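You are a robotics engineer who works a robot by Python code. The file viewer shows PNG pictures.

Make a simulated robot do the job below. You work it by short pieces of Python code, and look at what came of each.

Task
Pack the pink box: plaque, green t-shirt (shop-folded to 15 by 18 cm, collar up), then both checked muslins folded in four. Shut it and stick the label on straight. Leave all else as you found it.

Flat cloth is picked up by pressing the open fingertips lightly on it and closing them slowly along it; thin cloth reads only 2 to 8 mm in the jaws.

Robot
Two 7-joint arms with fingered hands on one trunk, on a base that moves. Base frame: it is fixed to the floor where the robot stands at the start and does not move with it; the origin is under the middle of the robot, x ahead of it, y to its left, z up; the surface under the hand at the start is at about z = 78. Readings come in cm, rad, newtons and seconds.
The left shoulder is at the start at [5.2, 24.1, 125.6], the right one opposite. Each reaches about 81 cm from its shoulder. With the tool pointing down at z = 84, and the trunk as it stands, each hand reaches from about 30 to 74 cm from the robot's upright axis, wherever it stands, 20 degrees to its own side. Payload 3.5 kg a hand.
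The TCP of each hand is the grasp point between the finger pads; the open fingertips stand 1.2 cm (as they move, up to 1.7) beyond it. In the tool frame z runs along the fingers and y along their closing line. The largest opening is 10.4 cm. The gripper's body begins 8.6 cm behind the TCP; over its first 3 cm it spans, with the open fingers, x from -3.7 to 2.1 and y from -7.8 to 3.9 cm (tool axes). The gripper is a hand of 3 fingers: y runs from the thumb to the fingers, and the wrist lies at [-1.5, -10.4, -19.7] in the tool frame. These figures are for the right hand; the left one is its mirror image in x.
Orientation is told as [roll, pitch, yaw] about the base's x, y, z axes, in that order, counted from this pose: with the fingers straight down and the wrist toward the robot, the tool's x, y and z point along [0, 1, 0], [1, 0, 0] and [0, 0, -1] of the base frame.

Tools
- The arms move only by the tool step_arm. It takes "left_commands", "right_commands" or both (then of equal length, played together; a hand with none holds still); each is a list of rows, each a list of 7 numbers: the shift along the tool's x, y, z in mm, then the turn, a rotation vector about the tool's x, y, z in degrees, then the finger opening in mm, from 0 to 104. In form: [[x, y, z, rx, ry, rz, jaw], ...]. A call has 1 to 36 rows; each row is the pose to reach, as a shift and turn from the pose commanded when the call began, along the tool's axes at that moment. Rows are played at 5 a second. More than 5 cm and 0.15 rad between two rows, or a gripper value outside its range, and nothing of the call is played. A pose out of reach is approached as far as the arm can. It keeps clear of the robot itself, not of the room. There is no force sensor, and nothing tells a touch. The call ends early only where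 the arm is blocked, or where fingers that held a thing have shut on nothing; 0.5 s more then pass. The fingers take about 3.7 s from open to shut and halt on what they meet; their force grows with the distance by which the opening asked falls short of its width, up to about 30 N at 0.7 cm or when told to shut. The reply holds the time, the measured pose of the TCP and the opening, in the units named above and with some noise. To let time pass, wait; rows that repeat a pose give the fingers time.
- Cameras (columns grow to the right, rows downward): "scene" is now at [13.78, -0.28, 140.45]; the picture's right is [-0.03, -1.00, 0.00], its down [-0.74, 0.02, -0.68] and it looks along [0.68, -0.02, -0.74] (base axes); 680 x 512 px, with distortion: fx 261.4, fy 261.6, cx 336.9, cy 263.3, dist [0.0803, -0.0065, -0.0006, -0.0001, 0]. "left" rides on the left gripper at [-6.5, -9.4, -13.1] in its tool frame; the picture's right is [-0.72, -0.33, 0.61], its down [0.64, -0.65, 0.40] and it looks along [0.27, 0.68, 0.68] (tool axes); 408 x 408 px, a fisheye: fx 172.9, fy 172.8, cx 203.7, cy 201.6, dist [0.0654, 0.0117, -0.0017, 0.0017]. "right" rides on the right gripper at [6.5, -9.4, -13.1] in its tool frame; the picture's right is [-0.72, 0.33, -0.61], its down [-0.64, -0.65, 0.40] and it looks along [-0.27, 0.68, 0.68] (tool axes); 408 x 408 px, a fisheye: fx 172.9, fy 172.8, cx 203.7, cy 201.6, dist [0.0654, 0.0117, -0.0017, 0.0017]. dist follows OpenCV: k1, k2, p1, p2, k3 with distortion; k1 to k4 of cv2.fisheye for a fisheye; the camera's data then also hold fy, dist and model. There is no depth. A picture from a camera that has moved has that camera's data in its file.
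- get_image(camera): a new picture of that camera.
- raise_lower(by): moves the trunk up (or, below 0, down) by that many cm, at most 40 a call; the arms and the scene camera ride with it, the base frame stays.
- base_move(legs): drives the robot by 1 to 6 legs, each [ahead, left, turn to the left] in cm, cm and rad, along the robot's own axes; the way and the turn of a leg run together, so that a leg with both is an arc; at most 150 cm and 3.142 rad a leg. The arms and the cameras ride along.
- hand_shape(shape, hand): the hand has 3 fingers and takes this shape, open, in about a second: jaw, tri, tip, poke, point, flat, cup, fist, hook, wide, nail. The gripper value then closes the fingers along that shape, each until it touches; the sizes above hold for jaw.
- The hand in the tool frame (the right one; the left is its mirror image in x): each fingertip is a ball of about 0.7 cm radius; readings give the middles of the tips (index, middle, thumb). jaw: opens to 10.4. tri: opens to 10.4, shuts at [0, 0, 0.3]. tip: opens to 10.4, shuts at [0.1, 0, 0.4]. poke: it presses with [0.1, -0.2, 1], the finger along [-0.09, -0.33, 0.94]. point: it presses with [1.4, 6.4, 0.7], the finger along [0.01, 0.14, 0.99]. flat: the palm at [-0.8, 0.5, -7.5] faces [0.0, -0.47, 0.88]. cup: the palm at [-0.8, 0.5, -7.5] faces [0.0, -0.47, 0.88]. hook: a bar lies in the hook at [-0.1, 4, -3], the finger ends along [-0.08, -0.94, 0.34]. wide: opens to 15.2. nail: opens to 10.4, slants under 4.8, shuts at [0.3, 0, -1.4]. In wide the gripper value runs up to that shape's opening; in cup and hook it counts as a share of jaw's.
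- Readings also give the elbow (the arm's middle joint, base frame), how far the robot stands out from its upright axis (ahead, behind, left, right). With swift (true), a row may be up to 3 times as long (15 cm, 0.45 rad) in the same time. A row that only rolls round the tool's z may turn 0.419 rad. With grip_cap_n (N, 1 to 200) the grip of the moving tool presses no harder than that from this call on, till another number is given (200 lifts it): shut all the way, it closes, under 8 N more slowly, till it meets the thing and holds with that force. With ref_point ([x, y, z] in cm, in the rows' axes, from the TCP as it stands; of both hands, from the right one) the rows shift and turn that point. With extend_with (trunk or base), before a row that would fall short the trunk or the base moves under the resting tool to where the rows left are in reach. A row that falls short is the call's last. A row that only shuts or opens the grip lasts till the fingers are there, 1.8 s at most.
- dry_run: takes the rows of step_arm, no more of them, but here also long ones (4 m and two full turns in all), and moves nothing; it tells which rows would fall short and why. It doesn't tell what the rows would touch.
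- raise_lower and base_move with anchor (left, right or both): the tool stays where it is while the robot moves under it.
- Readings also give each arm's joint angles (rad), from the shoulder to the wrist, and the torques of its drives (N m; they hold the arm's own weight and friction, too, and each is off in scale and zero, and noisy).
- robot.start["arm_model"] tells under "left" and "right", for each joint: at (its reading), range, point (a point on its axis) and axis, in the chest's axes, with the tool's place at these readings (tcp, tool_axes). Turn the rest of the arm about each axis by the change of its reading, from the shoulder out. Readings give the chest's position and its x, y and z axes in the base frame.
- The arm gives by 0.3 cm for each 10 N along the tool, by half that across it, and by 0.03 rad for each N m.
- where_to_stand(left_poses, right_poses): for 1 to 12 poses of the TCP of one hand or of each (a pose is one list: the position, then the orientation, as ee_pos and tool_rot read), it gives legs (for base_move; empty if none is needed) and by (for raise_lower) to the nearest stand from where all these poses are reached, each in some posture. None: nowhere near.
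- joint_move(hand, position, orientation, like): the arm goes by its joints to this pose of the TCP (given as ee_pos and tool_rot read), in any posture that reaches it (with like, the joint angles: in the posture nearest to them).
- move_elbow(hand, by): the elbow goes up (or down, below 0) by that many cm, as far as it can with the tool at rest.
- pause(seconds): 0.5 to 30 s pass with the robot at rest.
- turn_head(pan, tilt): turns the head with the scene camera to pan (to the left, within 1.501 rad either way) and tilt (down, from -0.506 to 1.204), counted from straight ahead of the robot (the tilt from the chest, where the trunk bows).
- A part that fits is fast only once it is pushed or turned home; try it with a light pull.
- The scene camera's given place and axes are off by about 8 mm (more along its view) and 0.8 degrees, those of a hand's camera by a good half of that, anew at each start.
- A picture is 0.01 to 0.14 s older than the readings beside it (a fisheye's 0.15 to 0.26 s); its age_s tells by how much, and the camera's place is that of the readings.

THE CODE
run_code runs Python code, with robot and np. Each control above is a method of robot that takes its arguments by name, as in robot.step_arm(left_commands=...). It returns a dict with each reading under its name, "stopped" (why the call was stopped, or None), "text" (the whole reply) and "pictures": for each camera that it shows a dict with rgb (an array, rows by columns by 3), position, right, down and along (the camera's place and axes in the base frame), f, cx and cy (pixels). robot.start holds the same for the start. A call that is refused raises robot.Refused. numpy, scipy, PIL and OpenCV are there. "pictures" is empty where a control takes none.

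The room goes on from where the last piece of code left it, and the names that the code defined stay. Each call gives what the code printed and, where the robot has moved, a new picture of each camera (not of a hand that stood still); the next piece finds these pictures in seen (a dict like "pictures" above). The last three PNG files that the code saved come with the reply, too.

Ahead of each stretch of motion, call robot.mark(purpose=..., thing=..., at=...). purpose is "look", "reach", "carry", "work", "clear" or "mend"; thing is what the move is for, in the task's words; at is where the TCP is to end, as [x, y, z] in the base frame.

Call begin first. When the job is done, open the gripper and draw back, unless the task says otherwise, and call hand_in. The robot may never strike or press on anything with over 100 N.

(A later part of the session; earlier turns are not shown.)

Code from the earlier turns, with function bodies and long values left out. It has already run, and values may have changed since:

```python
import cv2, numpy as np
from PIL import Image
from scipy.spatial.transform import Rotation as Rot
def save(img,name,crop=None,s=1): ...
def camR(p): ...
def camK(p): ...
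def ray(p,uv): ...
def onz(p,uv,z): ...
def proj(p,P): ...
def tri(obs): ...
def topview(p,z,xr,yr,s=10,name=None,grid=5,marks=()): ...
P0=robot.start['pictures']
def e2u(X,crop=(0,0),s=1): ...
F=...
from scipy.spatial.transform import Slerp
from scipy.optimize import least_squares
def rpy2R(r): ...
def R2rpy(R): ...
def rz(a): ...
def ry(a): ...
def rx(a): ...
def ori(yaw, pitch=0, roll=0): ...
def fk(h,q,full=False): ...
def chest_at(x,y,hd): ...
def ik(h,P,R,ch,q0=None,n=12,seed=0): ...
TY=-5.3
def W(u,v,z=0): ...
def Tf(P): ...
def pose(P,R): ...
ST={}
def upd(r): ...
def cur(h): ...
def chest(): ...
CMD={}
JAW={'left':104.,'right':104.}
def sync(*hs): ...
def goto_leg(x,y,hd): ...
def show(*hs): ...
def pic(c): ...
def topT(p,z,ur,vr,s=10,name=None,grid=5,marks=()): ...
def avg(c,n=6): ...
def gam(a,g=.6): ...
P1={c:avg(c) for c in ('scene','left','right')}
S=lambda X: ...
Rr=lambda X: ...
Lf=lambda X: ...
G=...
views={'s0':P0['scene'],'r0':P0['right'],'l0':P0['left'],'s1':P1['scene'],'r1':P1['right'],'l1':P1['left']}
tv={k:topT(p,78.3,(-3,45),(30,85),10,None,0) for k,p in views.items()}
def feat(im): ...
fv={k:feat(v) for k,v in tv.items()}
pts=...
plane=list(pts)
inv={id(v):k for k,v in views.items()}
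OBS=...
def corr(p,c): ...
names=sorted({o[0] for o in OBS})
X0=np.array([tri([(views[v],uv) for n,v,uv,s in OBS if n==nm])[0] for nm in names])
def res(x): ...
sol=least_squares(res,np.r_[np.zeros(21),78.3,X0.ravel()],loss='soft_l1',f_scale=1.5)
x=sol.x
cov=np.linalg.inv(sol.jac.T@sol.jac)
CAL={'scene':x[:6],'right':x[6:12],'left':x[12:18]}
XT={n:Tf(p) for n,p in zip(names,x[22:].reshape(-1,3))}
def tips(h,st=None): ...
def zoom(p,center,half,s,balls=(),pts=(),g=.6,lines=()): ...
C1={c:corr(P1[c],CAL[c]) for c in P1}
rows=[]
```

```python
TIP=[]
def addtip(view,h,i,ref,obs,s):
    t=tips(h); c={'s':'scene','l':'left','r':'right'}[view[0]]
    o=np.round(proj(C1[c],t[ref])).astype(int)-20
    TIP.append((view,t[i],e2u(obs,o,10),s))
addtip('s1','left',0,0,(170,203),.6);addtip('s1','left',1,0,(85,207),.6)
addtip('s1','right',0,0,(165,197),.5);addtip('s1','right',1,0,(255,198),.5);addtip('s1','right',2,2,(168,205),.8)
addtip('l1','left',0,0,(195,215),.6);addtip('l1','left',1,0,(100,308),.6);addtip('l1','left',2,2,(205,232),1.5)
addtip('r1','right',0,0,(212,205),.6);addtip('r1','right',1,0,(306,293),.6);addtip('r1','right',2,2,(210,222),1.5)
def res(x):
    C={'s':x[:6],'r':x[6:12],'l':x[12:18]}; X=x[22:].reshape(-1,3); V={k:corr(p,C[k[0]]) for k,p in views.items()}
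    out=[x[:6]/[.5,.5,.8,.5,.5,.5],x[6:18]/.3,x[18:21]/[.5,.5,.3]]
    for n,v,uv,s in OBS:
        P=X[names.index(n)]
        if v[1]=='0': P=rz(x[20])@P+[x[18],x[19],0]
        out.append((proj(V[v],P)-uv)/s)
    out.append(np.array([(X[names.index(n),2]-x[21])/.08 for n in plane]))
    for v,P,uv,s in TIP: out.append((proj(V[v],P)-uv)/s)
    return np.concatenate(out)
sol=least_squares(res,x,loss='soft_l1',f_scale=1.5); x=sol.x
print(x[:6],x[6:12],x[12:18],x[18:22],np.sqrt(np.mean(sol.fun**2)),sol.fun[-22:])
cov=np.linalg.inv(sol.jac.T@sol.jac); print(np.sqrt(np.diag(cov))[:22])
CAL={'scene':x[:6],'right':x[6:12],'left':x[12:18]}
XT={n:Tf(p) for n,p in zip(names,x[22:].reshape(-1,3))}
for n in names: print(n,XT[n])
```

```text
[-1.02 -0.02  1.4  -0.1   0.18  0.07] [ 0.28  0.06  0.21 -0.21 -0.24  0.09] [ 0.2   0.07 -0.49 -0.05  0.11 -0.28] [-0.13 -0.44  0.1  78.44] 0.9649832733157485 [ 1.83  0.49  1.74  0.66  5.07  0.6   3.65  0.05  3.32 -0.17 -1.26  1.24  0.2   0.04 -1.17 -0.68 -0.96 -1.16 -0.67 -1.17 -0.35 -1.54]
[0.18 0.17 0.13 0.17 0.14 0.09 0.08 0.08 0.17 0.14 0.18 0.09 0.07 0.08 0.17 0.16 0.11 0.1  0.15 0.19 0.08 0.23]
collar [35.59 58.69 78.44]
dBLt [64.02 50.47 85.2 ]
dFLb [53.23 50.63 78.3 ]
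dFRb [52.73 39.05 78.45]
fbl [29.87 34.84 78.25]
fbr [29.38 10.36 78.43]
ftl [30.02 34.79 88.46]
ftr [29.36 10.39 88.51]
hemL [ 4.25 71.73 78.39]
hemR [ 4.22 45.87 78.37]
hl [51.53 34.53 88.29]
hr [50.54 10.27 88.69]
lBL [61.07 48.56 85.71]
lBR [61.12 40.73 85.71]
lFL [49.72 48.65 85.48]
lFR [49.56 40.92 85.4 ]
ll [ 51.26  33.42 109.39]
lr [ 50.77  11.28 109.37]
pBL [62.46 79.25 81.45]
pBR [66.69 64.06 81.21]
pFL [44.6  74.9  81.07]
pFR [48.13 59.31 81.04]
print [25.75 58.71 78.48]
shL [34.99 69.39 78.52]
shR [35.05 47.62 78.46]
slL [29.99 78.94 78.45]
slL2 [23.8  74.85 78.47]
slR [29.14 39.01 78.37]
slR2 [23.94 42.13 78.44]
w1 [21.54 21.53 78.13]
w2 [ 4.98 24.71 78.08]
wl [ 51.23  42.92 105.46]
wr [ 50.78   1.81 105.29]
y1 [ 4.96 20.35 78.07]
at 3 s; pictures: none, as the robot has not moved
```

```python
lib4='''
def oT(yaw,pitch=0,roll=0): return ori(yaw+TY,pitch,roll)
def row(h,P,R,jaw,base=None):
    P0_,R0_=base or CMD[h]
    return [float(v) for v in np.r_[10*R0_.T@(np.array(P)-P0_),np.degrees(Rot.from_matrix(R0_.T@R).as_rotvec()),jaw]]
def dry(h,poses,jaw=None):
    try:
        r=robot.dry_run(**{h+'_commands':[row(h,P,R,JAW[h] if jaw is None else jaw) for P,R in poses]}); return r['text']
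    except robot.Refused as e: return 'REFUSED '+str(e)
def cpic(c,n=3): return corr(avg(c,n),CAL[c])
'''
open('lib4.py','w').write(lib4); exec(lib4)
for u in (40,45,50,55,60,65,75,85):
    print(u,dry('left',[(W(u,81,84),oT(0))])[:420].replace('\n',' | '))
```

```text
40 every row is in reach | left fingertips at the last pose, as now bent (base frame): [[89.7, 59.2, 83.8], [89.9, 60.9, 83.7], [78.1, 60.9, 83.9]]
45 every row is in reach | left fingertips at the last pose, as now bent (base frame): [[94.6, 58.8, 83.8], [94.9, 60.5, 83.7], [83.0, 60.4, 83.9]]
50 left hand would fall short: row 1 (row 1: the arm is stretched; short by 1.3 cm and 0.0 rad; the last pose is in reach with the trunk moved by -10.0 cm; with extend_with the robot looks for a place from which the rows are in reach) | left fingertips at the last pose, as now bent (base frame): [[99.6, 58.3, 83.8], [99.9, 60.0, 83.7], [88.0, 60.0, 83.9]]
55 left hand would fall short: row 1 (row 1: the arm is stretched; short by 6.1 cm and 0.0 rad; the last pose is in reach with the trunk moved by -20.0 cm; with extend_with the robot looks for a place from which the rows are in reach) | left fingertips at the last pose, as now bent (base frame): [[104.6, 57.9, 83.8], [104.8, 59.5, 83.7], [93.0, 59.5, 83.9]]
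60 left hand would fall short: row 1 (row 1: the arm is stretched; short by 10.9 cm and 0.0 rad; the last pose is in reach with the trunk moved by -35.0 cm; with extend_with the robot looks for a place from which the rows are in reach) | left fingertips at the last pose, as now bent (base frame): [[109.6, 57.4, 83.8], [109.8, 59.1, 83.7], [98.0, 59.1, 83.9]]
65 left hand would fall short: row 1 (row 1: the arm is stretched; short by 15.6 cm and 0.0 rad; no clear posture reaches the last pose from here; it does with the base 10.0 cm ahead and 0.0 to the left and the trunk moved by -30.0; with extend_with the robot looks for a place from which the rows are in reach) | left fingertips at the last pose, as now bent (base frame): [[114.5, 56.9, 83.8], [114.8, 58.6, 83.7], [102.9, 
75 left hand would fall short: row 1 (row 1: the arm is stretched; short by 25.3 cm and 0.0 rad; no clear posture reaches the last pose from here; it does with the base 20.0 cm ahead and 0.0 to the left and the trunk moved by -30.0; with extend_with the robot looks for a place from which the rows are in reach) | left fingertips at the last pose, as now bent (base frame): [[124.5, 56.0, 83.8], [124.8, 57.7, 83.7], [112.9, 
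85 left hand would fall short: row 1 (row 1: the arm is stretched; short by 35.1 cm and 0.0 rad; no clear posture reaches the last pose from here; it does with the base 30.0 cm ahead and 0.0 to the left and the trunk moved by -30.0; with extend_with the robot looks for a place from which the rows are in reach) | left fingertips at the last pose, as now bent (base frame): [[134.5, 55.1, 83.8], [134.7, 56.8, 83.7], [122.9,
at 3 s; pictures: scene
```

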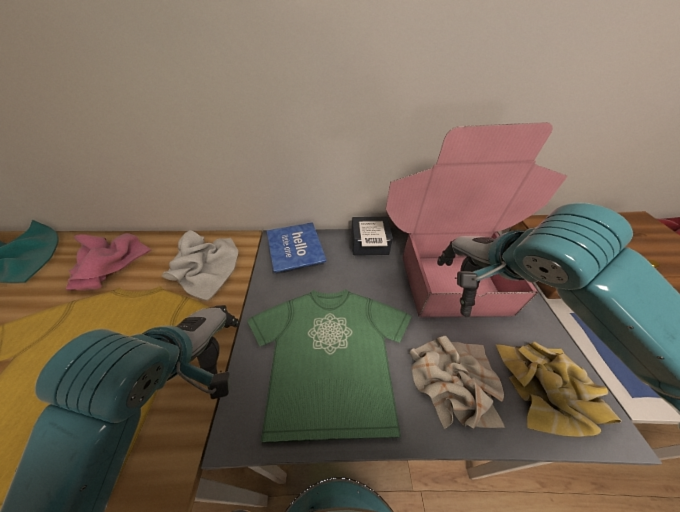

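```python
def chest_guess(u,v,d,hd=TY):
    b=W(u,v); Rb=rz(hd); t=5.15+0.3*d
    return b+Rb@np.array([3.15+.24*d,0,125.8-d]), Rb@ry(t)
def palmup(az,alpha): return oT(az+180,-(90-alpha))   # az: table azimuth in which the fingers point
pE=(XT['pFL']+XT['pBL'])/2; print(pE)
ch=chest_guess(-21,57,20)
for az in (-76.5,-66,-56):
  for sh in (0,):
    R=palmup(az,18); P=W(*(pE+[.3,-1.2,0])[:2],81)
    o=ik('left',P,R,ch,n=16); print(az,Tf(P+R@[1.5,-10.4,-19.7]))
    for a,_,q in o[:4]: print('  ',a,q.round(2),Tf(ch[0]+ch[1]@fk('left',q,True)[2][3]))
ch=chest_guess(-21,18,20)
for al,z in ((20,100),(35,92),(55,85),(80,80.5)):
    R=palmup(0,al); P=W(34,22.5,z); o=ik('left',P,R,ch,n=12); print(al)
    for a,_,q in o[:3]: print('  ',a,q.round(2),Tf(ch[0]+ch[1]@fk('left',q,True)[2][3]))
C1={c:corr(P1[c],CAL[c]) for c in P1}
print(Tf(tri([(C1['left'],e2u((634,1171),s=3)),(C1['left'],e2u((634,1171),s=3)+[50,0])])[0]) if 0 else '')
a=topT(C1['scene'],78.1,(-10,70),(75,115),12,None); b=topT(C1['left'],78.1,(-10,70),(75,115),12,None); c=topT(corr(P0['scene'],CAL['scene']),78.1,(-10,70),(75,115),12,None)
Image.fromarray(np.hstack([a,b,c])).save('a.png')
```

```text
[53.53 77.08 81.26]
-76.5 [48.75 90.62 96.98]
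   1.96 [ 1.53  0.17 -0.14  0.2   0.78 -1.41  1.64] [ 18.55  85.65 101.12]
   1.96 [ 1.55  0.21 -0.71  0.2   1.34 -1.36  1.67] [ 18.55  85.65 101.12]
   1.96 [ 1.55  0.09  0.78  0.2  -0.13 -1.44  1.55] [ 18.55  85.65 101.11]
   1.96 [ 1.6   0.06  1.35  0.2  -0.69 -1.42  1.5 ] [ 18.55  85.64 101.11]
-66 [46.14 89.45 96.98]
   0.11 [ 1.52  0.14  0.07  0.2   0.56 -1.38  1.77] [ 18.58  85.4  101.04]
   0.11 [ 1.54  0.19 -0.56  0.2   1.18 -1.33  1.81] [ 18.58  85.39 101.07]
   0.11 [ 1.54  0.1   0.54  0.2   0.1  -1.39  1.72] [ 18.58  85.42 101.09]
   0.12 [ 1.56  0.22 -0.89  0.2  -1.64  1.3  -1.32] [ 18.57  85.41 101.04]
-56 [43.9  87.91 96.98]
   0.0 [ 1.3   0.31 -0.52  0.75  1.08 -1.35  2.25] [16.04 89.03 94.54]
   0.0 [ 1.26  0.04  0.25  0.75  0.35 -1.55  2.02] [16.62 82.87 93.3 ]
   0.0 [ 1.37  0.4  -0.83  0.75 -1.79  1.24 -0.85] [16.08 90.82 96.23]
   0.0 [ 1.37  0.4  -0.83  0.75 -1.79  1.24 -0.85] [16.08 90.82 96.23]
20
   0.0 [ 1.72  0.24 -1.14  1.9   1.04 -1.97 -1.72] [ 18.87  46.59 105.24]
   0.0 [ 1.72  0.24 -1.14  1.9  -2.1   1.97  1.42] [ 18.87  46.58 105.24]
   5.76 [-1.04  2.53  1.57  2.12  1.32 -1.35 -1.67] [ 13.68  57.12 114.19]
35
   0.0 [ 1.55  0.21 -1.1   1.77  1.09 -1.97 -1.81] [ 18.51  45.84 100.14]
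   0.0 [ 1.55  0.21 -1.1   1.77  1.09 -1.97 -1.81] [ 18.51  45.84 100.14]
   0.0 [ 1.55  0.21 -1.1   1.77  1.09 -1.97 -1.81] [ 18.51  45.84 100.14]
55
   0.0 [ 1.46  0.14 -1.08  1.45  1.23 -1.97 -1.98] [18.17 43.88 97.75]
   0.0 [ 1.46  0.14 -1.08  1.45  1.23 -1.97 -1.98] [18.17 43.88 97.75]
   0.0 [ 1.46  0.14 -1.08  1.45 -1.91  1.97  1.17] [18.17 43.87 97.75]
80
   0.0 [ 1.59 -0.05 -1.29  0.74 -1.56  1.97  0.83] [ 18.6   37.92 101.  ]
   0.0 [ 1.59 -0.05 -1.29  0.74 -1.56  1.97  0.83] [ 18.6   37.92 101.  ]
   0.0 [ 1.59 -0.05 -1.29  0.74 -1.56  1.97  0.83] [ 18.6   37.92 101.  ]
at 3 s; pictures: a.png
```

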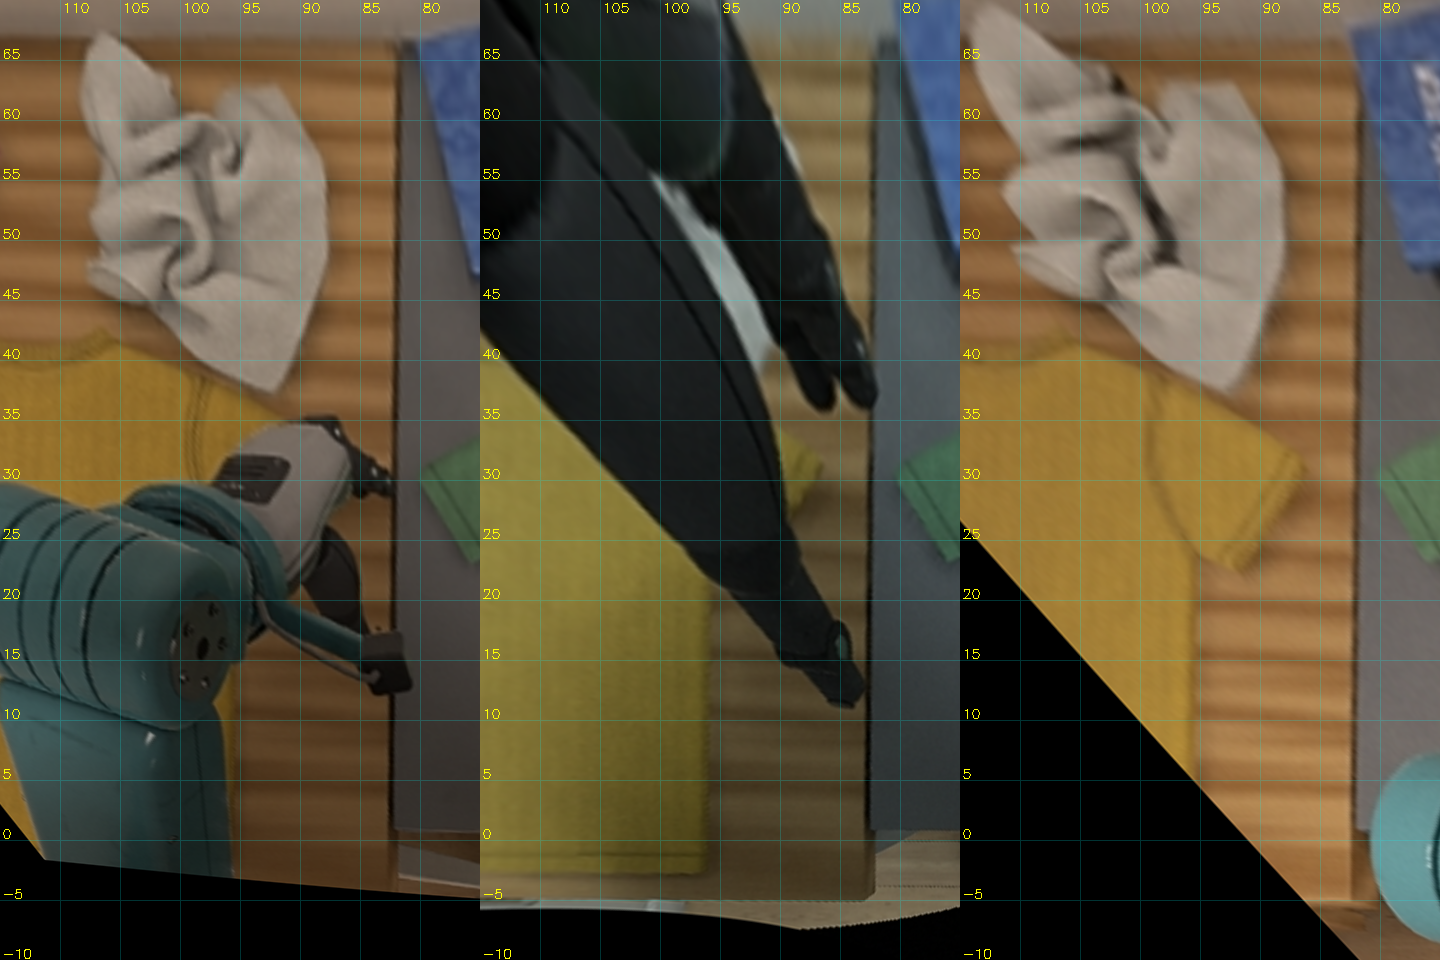

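```python
lib5='''
from scipy.interpolate import PchipInterpolator, CubicSpline
def wp(u,v,z,R=None,jaw=None): return (W(u,v,z),R,jaw)
def mkpath(h,wps,n=None,vmax=4.0,wmax=7.5,ease=.25,start=None):
    P0_,R0_,j0=start or (CMD[h][0],CMD[h][1],JAW[h])
    Ps=[np.array(P0_,float)];Rs=[R0_];Js=[j0]
    for P,R,j in wps:
        Ps.append(Ps[-1] if P is None else np.array(P,float)); Rs.append(Rs[-1] if R is None else R); Js.append(Js[-1] if j is None else j)
    Ps=np.array(Ps); rr=Rot.from_matrix(np.array(Rs))
    seg=np.array([max(np.linalg.norm(Ps[i+1]-Ps[i])/vmax,np.degrees((rr[i+1]*rr[i].inv()).magnitude())/wmax,1e-3) for i in range(len(Ps)-1)])
    s=np.r_[0,np.cumsum(seg)]
    fP=PchipInterpolator(s,Tf(Ps)); fR=Slerp(s,rr)
    # even out the pace along the curve
    ss=np.linspace(0,s[-1],400); pp=fP(ss); r2=fR(ss)
    ds=np.maximum(np.linalg.norm(np.diff(pp,axis=0),axis=1)/vmax,np.degrees((r2[1:]*r2[:-1].inv()).magnitude())/wmax)+1e-9
    L=np.r_[0,np.cumsum(ds)]
    if n is None: n=max(2,int(np.ceil(L[-1]/(1-ease))))
    t=np.linspace(0,1,n+1)[1:]; e=max(ease,1e-6)
    x=np.where(t<e,t*t/(2*e),np.where(t>1-e,1-e-(1-t)**2/(2*e),t-e/2))/(1-e)
    sv=np.interp(np.clip(x,0,1)*L[-1],L,ss)
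    return [(W(*fP(a)),fR(a).as_matrix(),float(np.interp(a,s,Js))) for a in sv]
def both(wl,wr,**k):
    n=k.pop('n',None) or max(len(mkpath('left',wl,**k)),len(mkpath('right',wr,**k)))
    return dict(left=mkpath('left',wl,n=n,**k),right=mkpath('right',wr,n=n,**k))
def play(left=None,right=None,test=False,quiet=False,**kw):
    D={h:list(p) for h,p in (('left',left),('right',right)) if p}
    n=max(len(p) for p in D.values())
    for h in D: D[h]+= [D[h][-1]]*(n-len(D[h]))
    if test:
        idx=list(range(n)) if n<=36 else list(np.linspace(0,n-1,36).round().astype(int))
        try: t=robot.dry_run(**{h+'_commands':[row(h,*D[h][i]) for i in idx] for h in D})['text']
        except robot.Refused as e: t='REFUSED '+str(e)
        t=' | '.join(l for l in t.split('\\n') if 'fingertips at' not in l); print(n,'rows:',t); return 'every row' in t
    for a in range(0,n,36):
        r=upd(robot.step_arm(**{h+'_commands':[row(h,*p) for p in D[h][a:a+36]] for h in D},**kw))
        if r['stopped']:
            print('STOPPED',r['stopped']); sync(*D); show(*D); return r
        for h in D:
            P,R,j=D[h][a:a+36][-1]; CMD[h]=(np.array(P),R); JAW[h]=j
    extra=[l for l in r['text'].split('\\n') if l.split(':')[0] not in r]
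    if extra: print(extra)
    if not quiet: show(*D)
    return r
def hold(h,jaw,n=1): return [(CMD[h][0],CMD[h][1],jaw)]*n
'''
open('lib5.py','w').write(lib5); exec(lib5)
sync()
D=both([wp(37,81,106,palmup(-72,18),26)],[wp(25,27,115,oT(45,25))])
play(**D,test=True)
```

```text
22 rows: every row is in reach
at 3 s; pictures: scene
```

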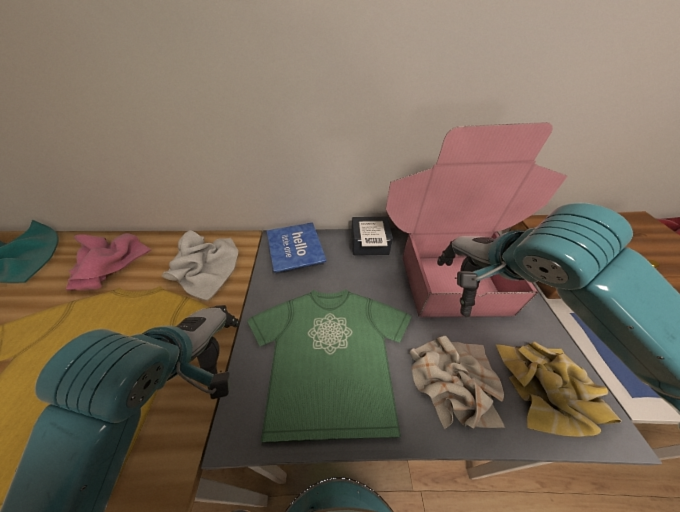

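```python
robot.mark(purpose='reach',thing='plaque',at=list(W(52.5,75.5,81)))
r=play(**D)
if not r['stopped']:
    r=upd(robot.raise_lower(by=-18)); sync(); show(); print(r['text'])
```

```text
t 7.4 stopped None base [20.78, 42.55, -0.094] chest [24.04, 42.27, 125.82]
left T [ 36.91  80.89 106.07] err [-0.09 -0.11  0.07] rpyT [ -0.7  72.  107.2] gap 2.54 q [0.923, 0.541, -0.241, 1.36, 1.196, -1.778, 2.203] elb [  5.  96. 110.]
right T [ 24.9   26.79 114.97] err [-0.1  -0.21 -0.03] rpyT [ -0. -25.  45.] gap 10.36 q [0.424, 1.0, 0.168, 2.018, 1.611, -1.234, -0.337] elb [ -8.   8. 112.]
t 10.2 stopped None base [20.77, 42.55, -0.094] chest [29.85, 41.71, 107.91]
left T [36.92 80.84 88.14] err [0. 0. 0.] rpyT [ -0.9  71.9 107. ] gap 2.53 q [0.895, 0.553, -0.077, 1.67, 1.208, -1.888, 2.318] elb [ 8. 97. 88.]
right T [24.88 26.81 97.06] err [0. 0. 0.] rpyT [ -0.1 -25.1  44.9] gap 10.36 q [0.274, 1.028, 0.487, 2.213, 1.686, -1.232, -0.286] elb [-8.  7. 93.]
clock: 10.2
left_ee_pos: [80.93, 60.58, 88.14]
left_tool_rot: [-0.016, 1.255, 1.775]
left_finger_gap: 2.53
left_shape: jaw
left_fingertips: [[-0.64, 1.98, 0.49], [1.1, 2.02, 0.35], [-0.01, -2.11, 0.32]]
left_joint angles: [0.895, 0.553, -0.077, 1.67, 1.208, -1.888, 2.318]
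left_joint torques: [11.07, 4.1, 3.23, 3.03, 0.24, 0.42, -0.11]
left_elbow: [53.2, 79.4, 88.4]
right_ee_pos: [63.95, 7.9, 97.06]
right_tool_rot: [-0.002, -0.438, 0.691]
right_finger_gap: 10.36
right_shape: jaw
right_fingertips: [[0.62, 5.86, 0.33], [-1.04, 5.83, 0.31], [0.0, -5.93, 0.2]]
right_joint angles: [0.274, 1.028, 0.487, 2.213, 1.686, -1.232, -0.286]
right_joint torques: [3.73, 7.91, 4.33, 1.17, 0.15, 0.58, 0.09]
right_elbow: [29.8, -9.1, 93.0]
trunk travel left (down, up): [-17.2, 58.2]
robot x, y, heading: [20.77, 42.55, -0.094]
stands out: [63.0, 24.0, 46.0, 58.0]
chest position: [29.85, 41.71, 107.91]
chest axes: [[0.9635, -0.0923, -0.2512], [0.0954, 0.9954, 0.0], [0.2501, -0.024, 0.9679]]
head pan, tilt: [-0.033, 0.829]
at 10 s; pictures: scene, right, left
```

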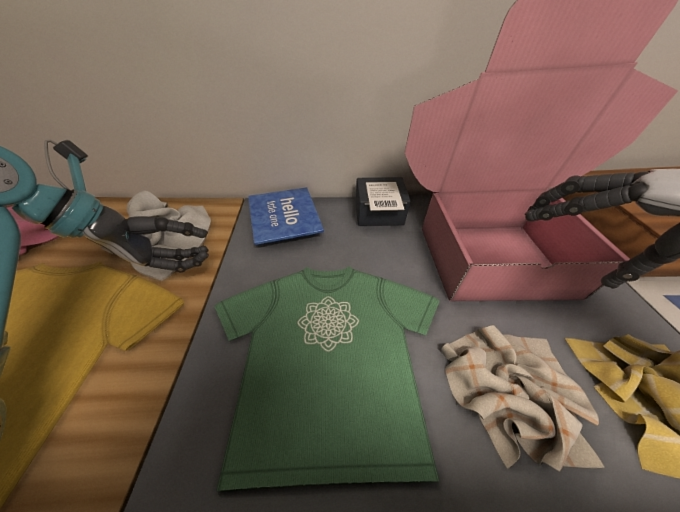

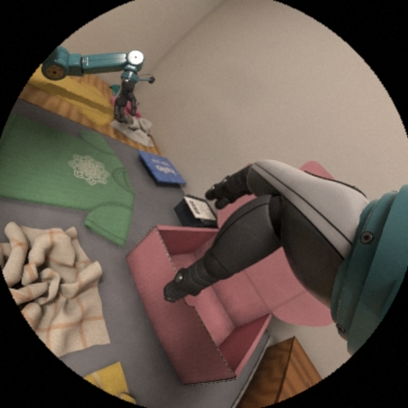

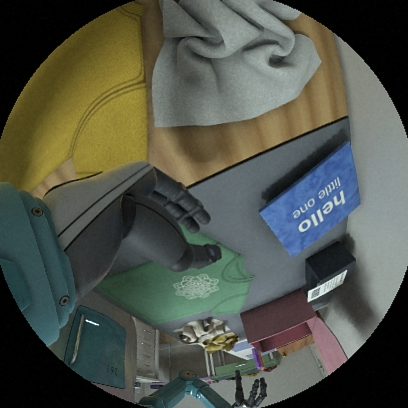

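```python
P2={c:avg(c,5) for c in ('scene','left','right')}; C2={c:corr(P2[c],CAL[c]) for c in P2}; ST2=dict(ST)
pl=[W(*XT[k]) for k in ('pFL','pFR','pBR','pBL')]
Image.fromarray(np.hstack([zoom(C2['scene'],(165,235),70,6,tips('left')),zoom(C2['scene'],(286,215),42,10,pts=pl)])).save('a.png')
Image.fromarray(np.hstack([zoom(C2['left'],(305,200),70,6,pts=pl),zoom(C2['right'],(162,168),30,14,pts=pl)])).save('b.png')
save(gam(np.rot90(P2['left']['rgb'],2).copy()),'c.png',None,3)
```

```text
at 10 s; pictures: a.png, b.png, c.png
```

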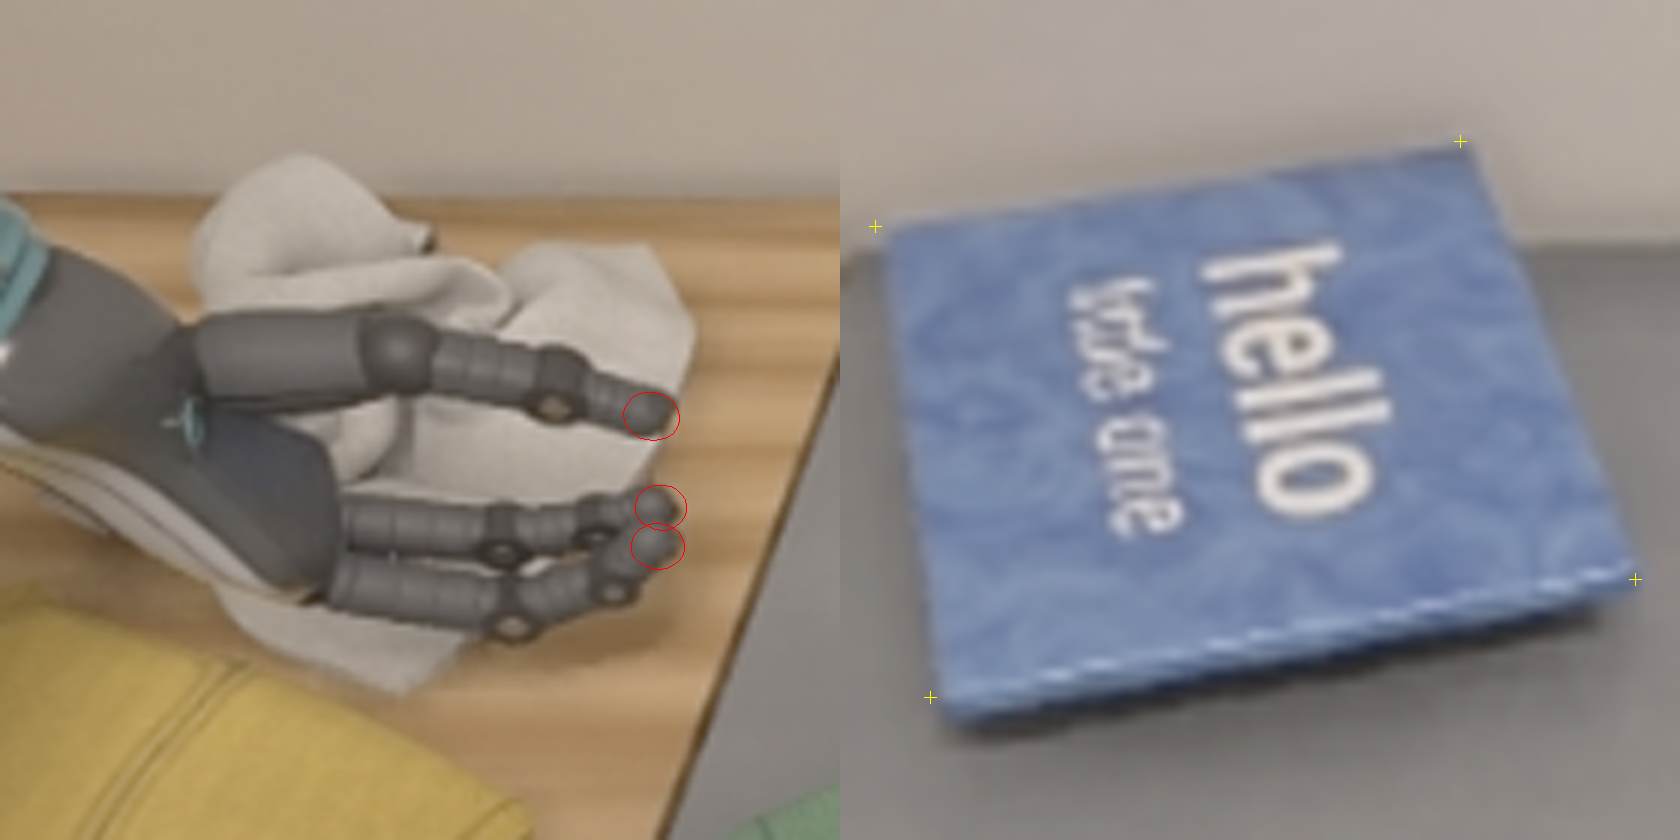

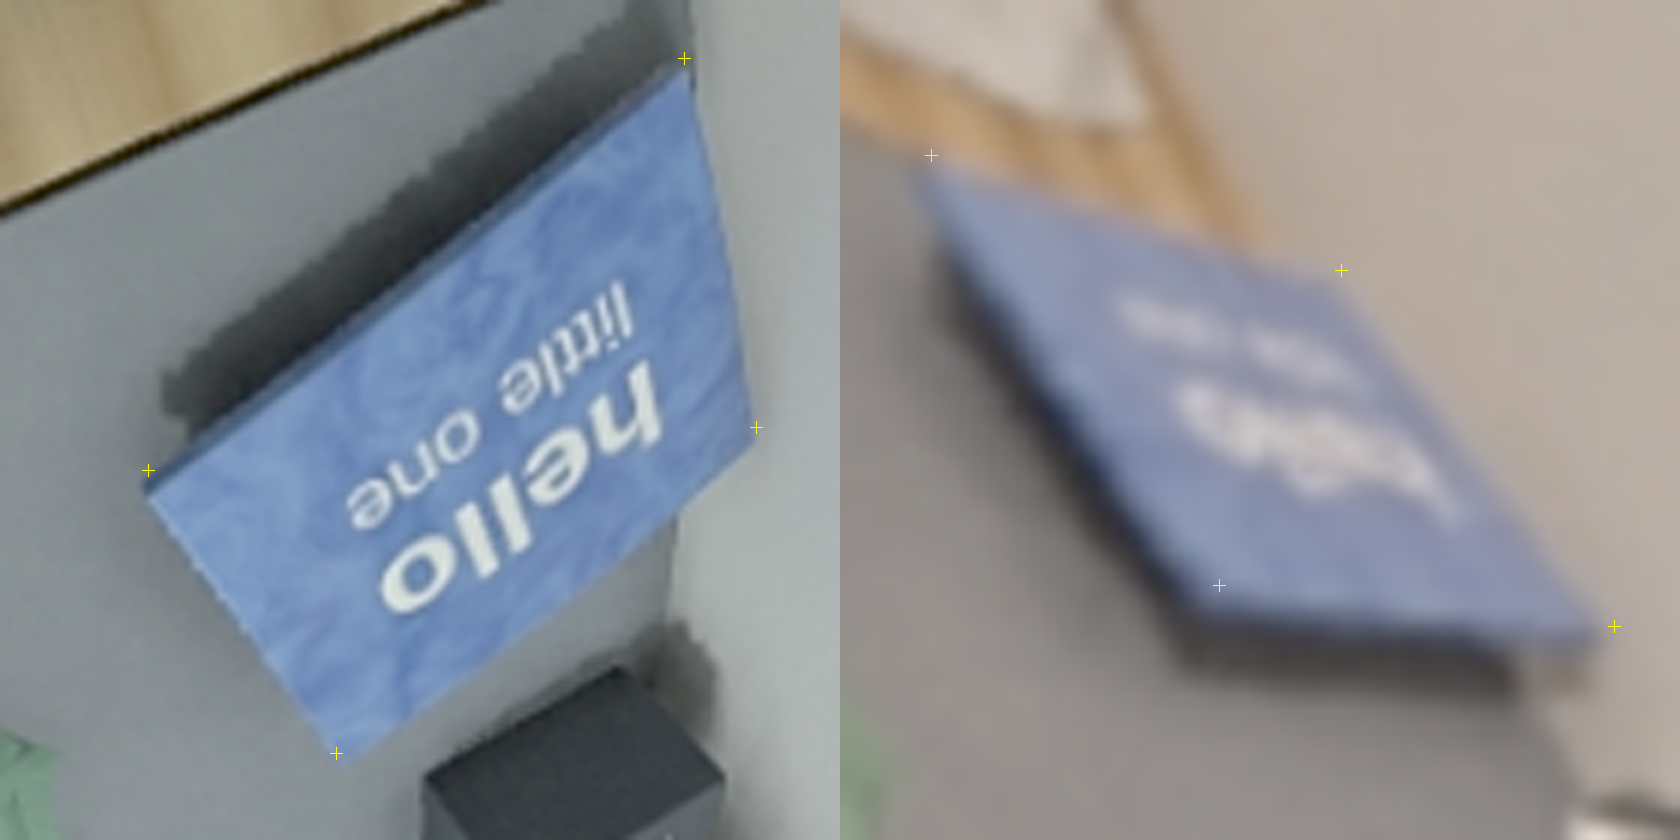

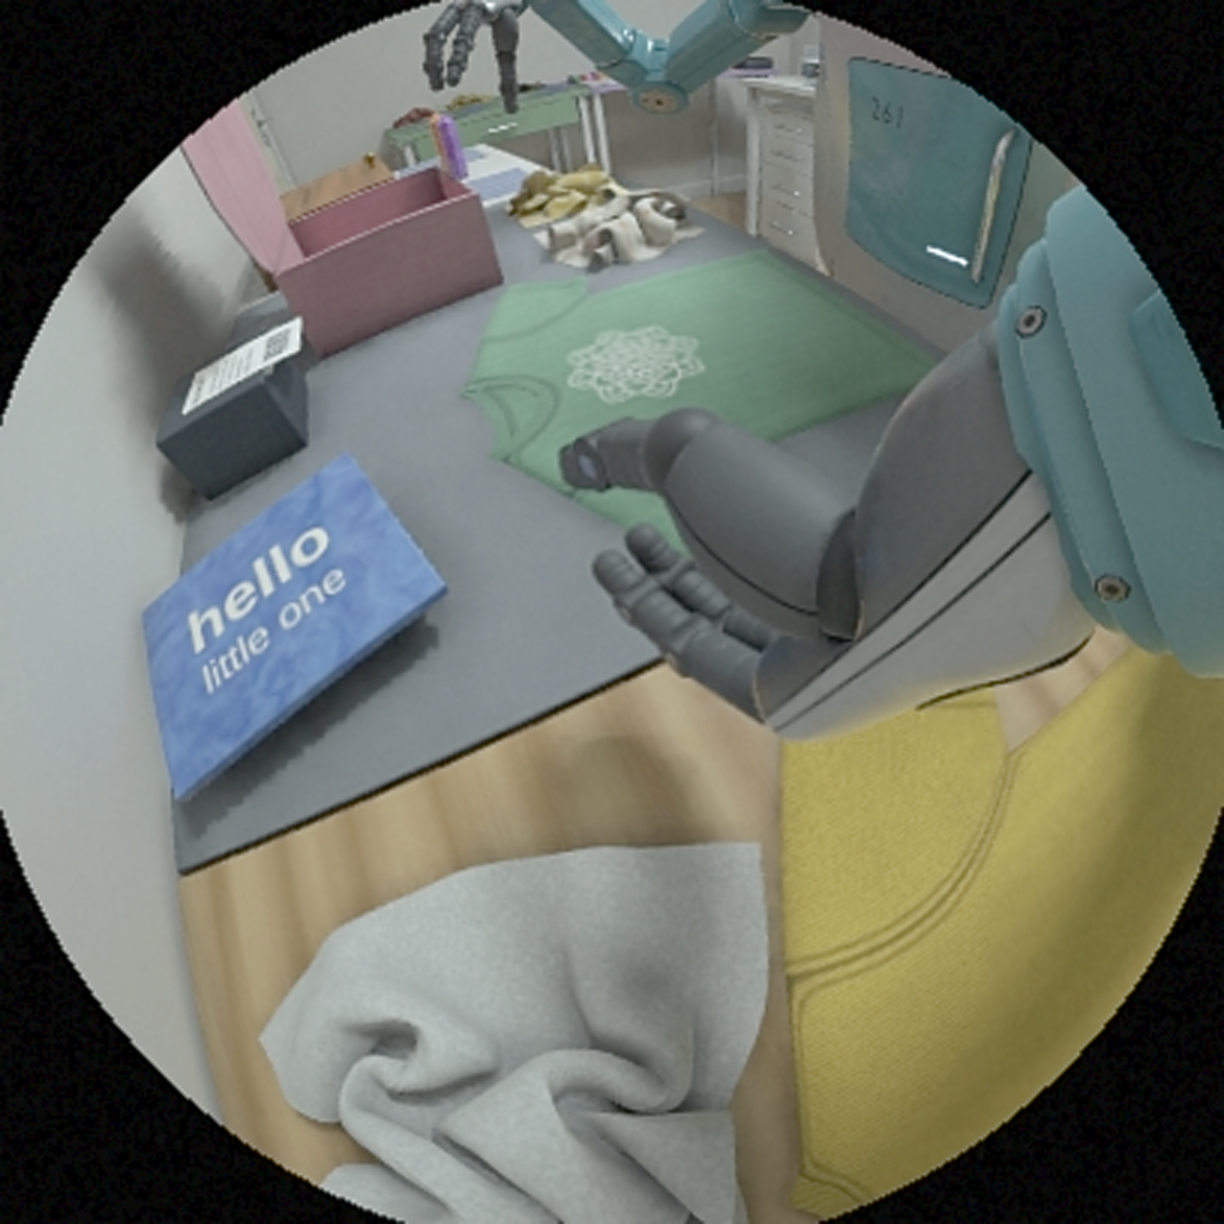

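```python
views.update(s2=P2['scene'],l2=P2['left'],r2=P2['right'])
def z2u(X,center,half,s,panel=0): return e2u((X[0]-panel*2*half*s,X[1]),np.round(center).astype(int)-half,s)
for k,X in dict(pFL=(148,496),pBL=(686,68),pBR=(759,440),pFR=(342,769),dBLt=(724,777),dFLb=None).items():
    if X: OBS.append((k,'l2',z2u(X,(305,200),70,6),.4))
for k,X in dict(pFL=(940,692),pBL=(882,229),pBR=(1471,143),pFR=(1637,564)).items(): OBS.append((k,'s2',z2u(X,(286,215),42,10,1),.5))
for k,X in dict(fbl=(504,283),ftl=(481,196),dFLb=(308,444),lFL=(303,351),lBL=(183,415),ftr=(440,170)).items(): OBS.append((k,'l2',407-e2u(X,s=3),.7))
def addplane(keys):
    for k in keys:
        f=feat(topT(views[k],78.3,(-3,45),(30,85),10,None,0)); out=[]
        for nm,((c,r_),w,vs) in pts.items():
            T=fv['s1'][r_-w:r_+w+1,c-w:c+w+1]; m=25
            I=cv2.copyMakeBorder(f,m,m,m,m,cv2.BORDER_REPLICATE)[r_-w:r_+w+1+2*m,c-w:c+w+1+2*m]
            M=cv2.matchTemplate(I,T,cv2.TM_CCOEFF_NORMED); j,i=np.unravel_index(M.argmax(),M.shape)
            if not(0<i<2*m and 0<j<2*m) or M.max()<.96: continue
            di=(M[j,i-1]-M[j,i+1])/(2*(M[j,i-1]-2*M[j,i]+M[j,i+1])); dj=(M[j-1,i]-M[j+1,i])/(2*(M[j-1,i]-2*M[j,i]+M[j+1,i]))
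            cc,rr=c+i+di-m,r_+j+dj-m
            OBS.append((nm,k,proj(views[k],W(45-(rr+.5)/10,85-(cc+.5)/10,78.3)),.35)); out.append((nm,round(float(cc-c),1),round(float(rr-r_),1)))
        print(k,out)
addplane(['s2','l2','r2'])
t=tips('left')
for i,X in enumerate([(654,545),(656,506),(649,413)]): TIP.append(('s2',t[i],z2u(X,(165,235),70,6),.4))
for i,X in enumerate([(643,544),(612,568)]): TIP.append(('l2',t[i],407-e2u(X,s=3),.7))
def solveBA():
    global x,CAL,XT,sol
    sol=least_squares(res,x,loss='soft_l1',f_scale=1.5); x=sol.x
    print(x[:6],x[6:12],x[12:18],x[18:22],np.sqrt(np.mean(sol.fun**2)),sol.fun[-2*len(TIP):])
    CAL={'scene':x[:6],'right':x[6:12],'left':x[12:18]}
    XT={n:Tf(p) for n,p in zip(names,x[22:].reshape(-1,3))}
solveBA()
for n in names: print(n,XT[n])
C2={c:corr(P2[c],CAL[c]) for c in P2}
P,R=cur('left')
for nm,X,xx in (('iPIP',(510,610),-1.2),('iDIP',(612,583),-.9),('mPIP',(500,535),1.2),('mDIP',(592,517),1.15),('iMCP',(320,580),-1.4),('tIP',(555,380),0),('tMP',(398,350),0)):
    d=R.T@ray(C2['scene'],z2u(X,(165,235),70,6))[0]; o=R.T@(C2['scene']['position']-P); print(nm,o+d*(xx-o[0])/d[0])
print('trunk edge', [Tf(onz(C2['left'],407-e2u(X,s=3),z)) for X,z in (((828,272),78),)], Tf(C2['left']['position']))
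```

```text
s2 [('print', 0.5, 0.1), ('collar', 0.6, -0.5), ('slR', 2.0, -0.2), ('slR2', 1.5, 0.6), ('slL', -1.0, -0.1), ('slL2', -0.6, 0.9), ('hemL', -0.2, -0.4), ('hemR', 1.5, 1.5), ('shL', 0.0, -0.6), ('shR', 0.6, -0.5)]
l2 [('collar', -9.6, 2.3), ('shR', -12.7, 3.8)]
r2 [('print', -5.6, 1.8), ('collar', -5.3, 4.0), ('slR', -7.3, 3.6), ('slR2', -5.7, 2.2), ('slL2', -5.5, 2.5), ('shL', -6.2, 5.9), ('shR', -10.2, 2.2)]
[-1.14 -0.02  1.35 -0.02  0.44  0.  ] [ 0.25  0.18  0.39 -0.11  0.15  0.04] [ 0.33  0.07 -0.34  0.19  0.24 -0.4 ] [ 0.01 -0.34  0.11 78.18] 2.0963663288704355 [  0.52   0.99   0.38   1.16   3.21   1.52   1.71   0.99   2.06   0.23  -3.68   2.32  -2.3    1.19  -2.34   0.43  -2.43  -2.5   -2.03  -2.34  -1.23  -1.5
   1.01 -15.42  -1.16  17.11  -0.62   1.6   13.95 -11.12 -18.11  12.75]
collar [35.79 58.38 78.23]
dBLt [63.84 50.12 85.34]
dFLb [53.25 50.29 78.34]
dFRb [52.9  38.73 78.47]
fbl [30.04 34.51 78.09]
fbr [29.46  9.94 78.4 ]
ftl [30.21 34.54 88.22]
ftr [29.53 10.04 88.33]
hemL [ 4.44 71.54 78.06]
hemR [ 4.26 45.69 78.08]
hl [51.71 34.21 88.25]
hr [50.6   9.87 88.74]
lBL [61.22 48.26 85.67]
lBR [61.27 40.43 85.76]
lFL [49.84 48.36 85.4 ]
lFR [49.78 40.61 85.33]
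ll [ 51.47  33.2  109.38]
lr [ 50.83  10.98 109.44]
pBL [62.7  78.96 81.34]
pBR [66.85 63.66 81.23]
pFL [44.51 74.44 81.28]
pFR [48.29 59.01 81.23]
print [25.96 58.44 78.19]
shL [35.21 69.12 78.27]
shR [35.25 47.28 78.27]
slL [30.18 78.71 78.19]
slL2 [23.94 74.61 78.22]
slR [29.33 38.62 78.13]
slR2 [24.12 41.77 78.14]
w1 [21.66 21.14 77.99]
w2 [ 5.08 24.35 77.8 ]
wl [ 51.41  42.72 105.4 ]
wr [ 50.81   1.47 105.39]
y1 [ 5.05 19.96 77.81]
iPIP [-1.2   6.79 -3.57]
iDIP [-0.9   5.41 -0.79]
mPIP [ 1.2   1.38 -3.43]
mDIP [ 1.15  0.75 -1.17]
iMCP [-1.4   5.5  -8.14]
tIP [ 0.   -3.34 -1.87]
tMP [ 0.   -4.14 -5.27]
trunk edge [array([ 0.81, 52.79, 78.  ])] [ 40.48  91.81 101.5 ]
at 10 s; pictures: none, as the robot has not moved
```

```python
for a in (-5,-2):
    A,B=TIP[a],TIP[a+1] if a+1<0 else TIP[-1]
    TIP[a]=(A[0],B[1],A[2],A[3]); TIP[a+1]=(B[0],A[1],B[2],B[3])
solveBA()
for n in names: print(n,XT[n],end='; ')
C2={c:corr(P2[c],CAL[c]) for c in P2}
print()
for nm,X,xx in (('mPIP',(510,603),1.3),('mDIP',(612,578),1.2),('iPIP',(500,530),-1.0),('iDIP',(592,515),-.8),('mMCP',(320,580),1.4),('tIP',(555,380),0),('tMP',(398,350),0)):
    d=R.T@ray(C2['scene'],z2u(X,(165,235),70,6))[0]; o=R.T@(C2['scene']['position']-P); print(nm,o+d*(xx-o[0])/d[0])
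k=0
rr=sol.fun[21:21+2*len(OBS)].reshape(-1,2)
print([(o[0],o[1],r_.round(1)) for o,r_ in zip(OBS,rr) if np.abs(r_).max()>2.5])
```

```text
[-1.16  0.02  1.36 -0.    0.45 -0.  ] [ 0.23  0.18  0.38 -0.1   0.16  0.04] [ 0.25  0.11 -0.33  0.22  0.31 -0.4 ] [-0.   -0.33  0.09 78.18] 1.0990195403066585 [ 0.61  0.86  0.46  1.04  3.41  1.37  1.91  0.85  2.22  0.12 -3.07  1.93 -1.72  0.82 -1.87  0.23 -2.18 -2.4  -1.8  -2.24 -1.07 -1.49 -0.18  0.57  0.32  0.55
 -0.45  1.28 -2.73  0.97 -0.17 -0.08]
collar [35.77 58.39 78.24]; dBLt [63.8  50.13 85.37]; dFLb [53.21 50.31 78.36]; dFRb [52.85 38.75 78.51]; fbl [30.03 34.53 78.11]; fbr [29.45  9.97 78.41]; ftl [30.2  34.57 88.23]; ftr [29.52 10.07 88.35]; hemL [ 4.45 71.56 78.03]; hemR [ 4.26 45.71 78.09]; hl [51.67 34.23 88.27]; hr [50.57  9.91 88.76]; lBL [61.18 48.27 85.7 ]; lBR [61.22 40.46 85.8 ]; lFL [49.81 48.38 85.42]; lFR [49.75 40.63 85.35]; ll [ 51.44  33.24 109.39]; lr [ 50.81  11.02 109.45]; pBL [62.66 78.96 81.35]; pBR [66.81 63.67 81.26]; pFL [44.46 74.45 81.3 ]; pFR [48.25 59.03 81.26]; print [25.96 58.45 78.19]; shL [35.2  69.14 78.27]; shR [35.23 47.3  78.28]; slL [30.17 78.72 78.18]; slL2 [23.93 74.63 78.21]; slR [29.32 38.64 78.14]; slR2 [24.11 41.79 78.14]; w1 [21.65 21.16 77.99]; w2 [ 5.08 24.37 77.79]; wl [ 51.38  42.75 105.4 ]; wr [ 50.78   1.51 105.41]; y1 [ 5.05 19.98 77.81]; 
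mPIP [ 1.3   4.06 -3.37]
mDIP [ 1.2   3.21 -0.76]
iPIP [-1.    3.21 -3.6 ]
iDIP [-0.8   2.43 -1.23]
mMCP [ 1.4   2.86 -7.62]
tIP [ 0.   -3.31 -1.88]
tMP [ 0.   -4.11 -5.28]
[('slR', 's0', array([3.2, 0. ])), ('slR', 'r1', array([0.8, 3.3])), ('slR2', 'r1', array([1. , 3.5])), ('slR2', 'r0', array([-0.6, -3. ])), ('hemL', 'l1', array([ 0.6, -4.2])), ('shR', 'r1', array([0.2, 3.3])), ('fbr', 's0', array([ 2.8, -0.2])), ('ll', 'r0', array([-2.5,  0.1])), ('y1', 's0', array([3.1, 0.6])), ('w2', 's0', array([2.7, 1.1])), ('pFR', 'r1', array([ 2. , -2.7])), ('pFR', 'r0', array([ 0.8, -2.7])), ('ftl', 'l2', array([3.1, 0.8])), ('ftr', 'l2', array([1.3, 3.1])), ('slR', 'r2', array([ 0.6, -2.7])), ('slR2', 'r2', array([ 0.4, -3.8]))]
at 10 s; pictures: none, as the robot has not moved
```

```python
r=upd(robot.base_move(legs=[[4,0,0]])); sync(); show()
nrm=np.array([.2405,-.9706]); pE=(XT['pFL']+XT['pBL'])[:2]/2
Gp=pE+2.1*nrm; Rg=palmup(-76.1,28)
pre=Gp-4.6*nrm
A=mkpath('left',[wp(49,80.5,86,palmup(-75,25)),wp(*pre,82.2,Rg)],vmax=3)
ok=play(left=A+[(W(*Gp,81.2),Rg,26)],test=True)
if ok: play(left=A)
```

```text
t 11.3 stopped None base [24.8, 42.25, -0.099] chest [33.87, 41.33, 107.9]
left T [40.93 80.83 88.09] err [0. 0. 0.] rpyT [ -0.7  71.9 107.2] gap 2.53 q [0.894, 0.553, -0.075, 1.672, 1.208, -1.888, 2.318] elb [12. 97. 88.]
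right T [28.95 26.8  97.  ] err [0. 0. 0.] rpyT [ -0.1 -25.   44.9] gap 10.37 q [0.274, 1.028, 0.485, 2.213, 1.686, -1.232, -0.288] elb [-4.  7. 93.]
8 rows: every row is in reach
t 13.1 stopped None base [24.82, 42.25, -0.099] chest [33.88, 41.32, 107.89]
left T [52.9  79.1  82.19] err [-0.06 -0.03 -0.01] rpyT [ -0.3  62.  103.7] gap 2.53 q [1.365, 0.37, -0.49, 0.789, 1.031, -1.641, 1.934] elb [21. 91. 97.]
at 13 s; pictures: scene, right, left
```

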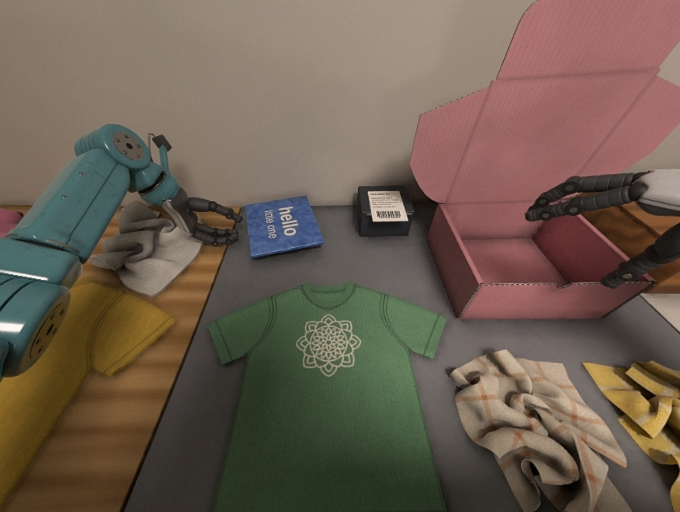

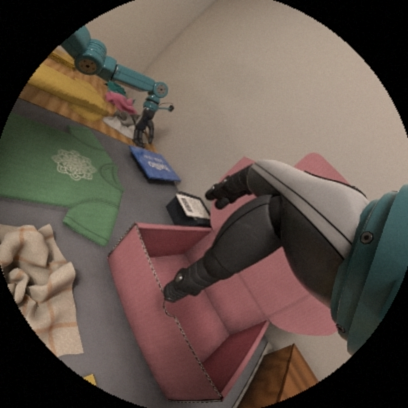

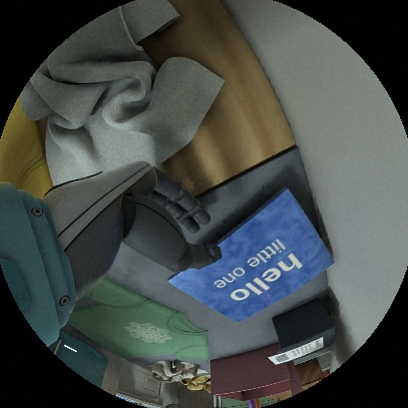

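```python
C3={c:cpic(c,4) for c in ('scene','left')}
pl=[W(*XT[k]) for k in ('pFL','pFR','pBR','pBL')]
Image.fromarray(np.hstack([zoom(C3['left'],(250,250),90,5,tips('left'),pts=pl),zoom(C3['scene'],(255,225),75,6,tips('left'),pts=pl)])).save('a.png')
print(Tf(tips('left')))
```

```text
[[53.41 79.74 80.21]
 [51.68 79.46 80.24]
 [53.21 77.87 83.9 ]]
at 13 s; pictures: a.png
```

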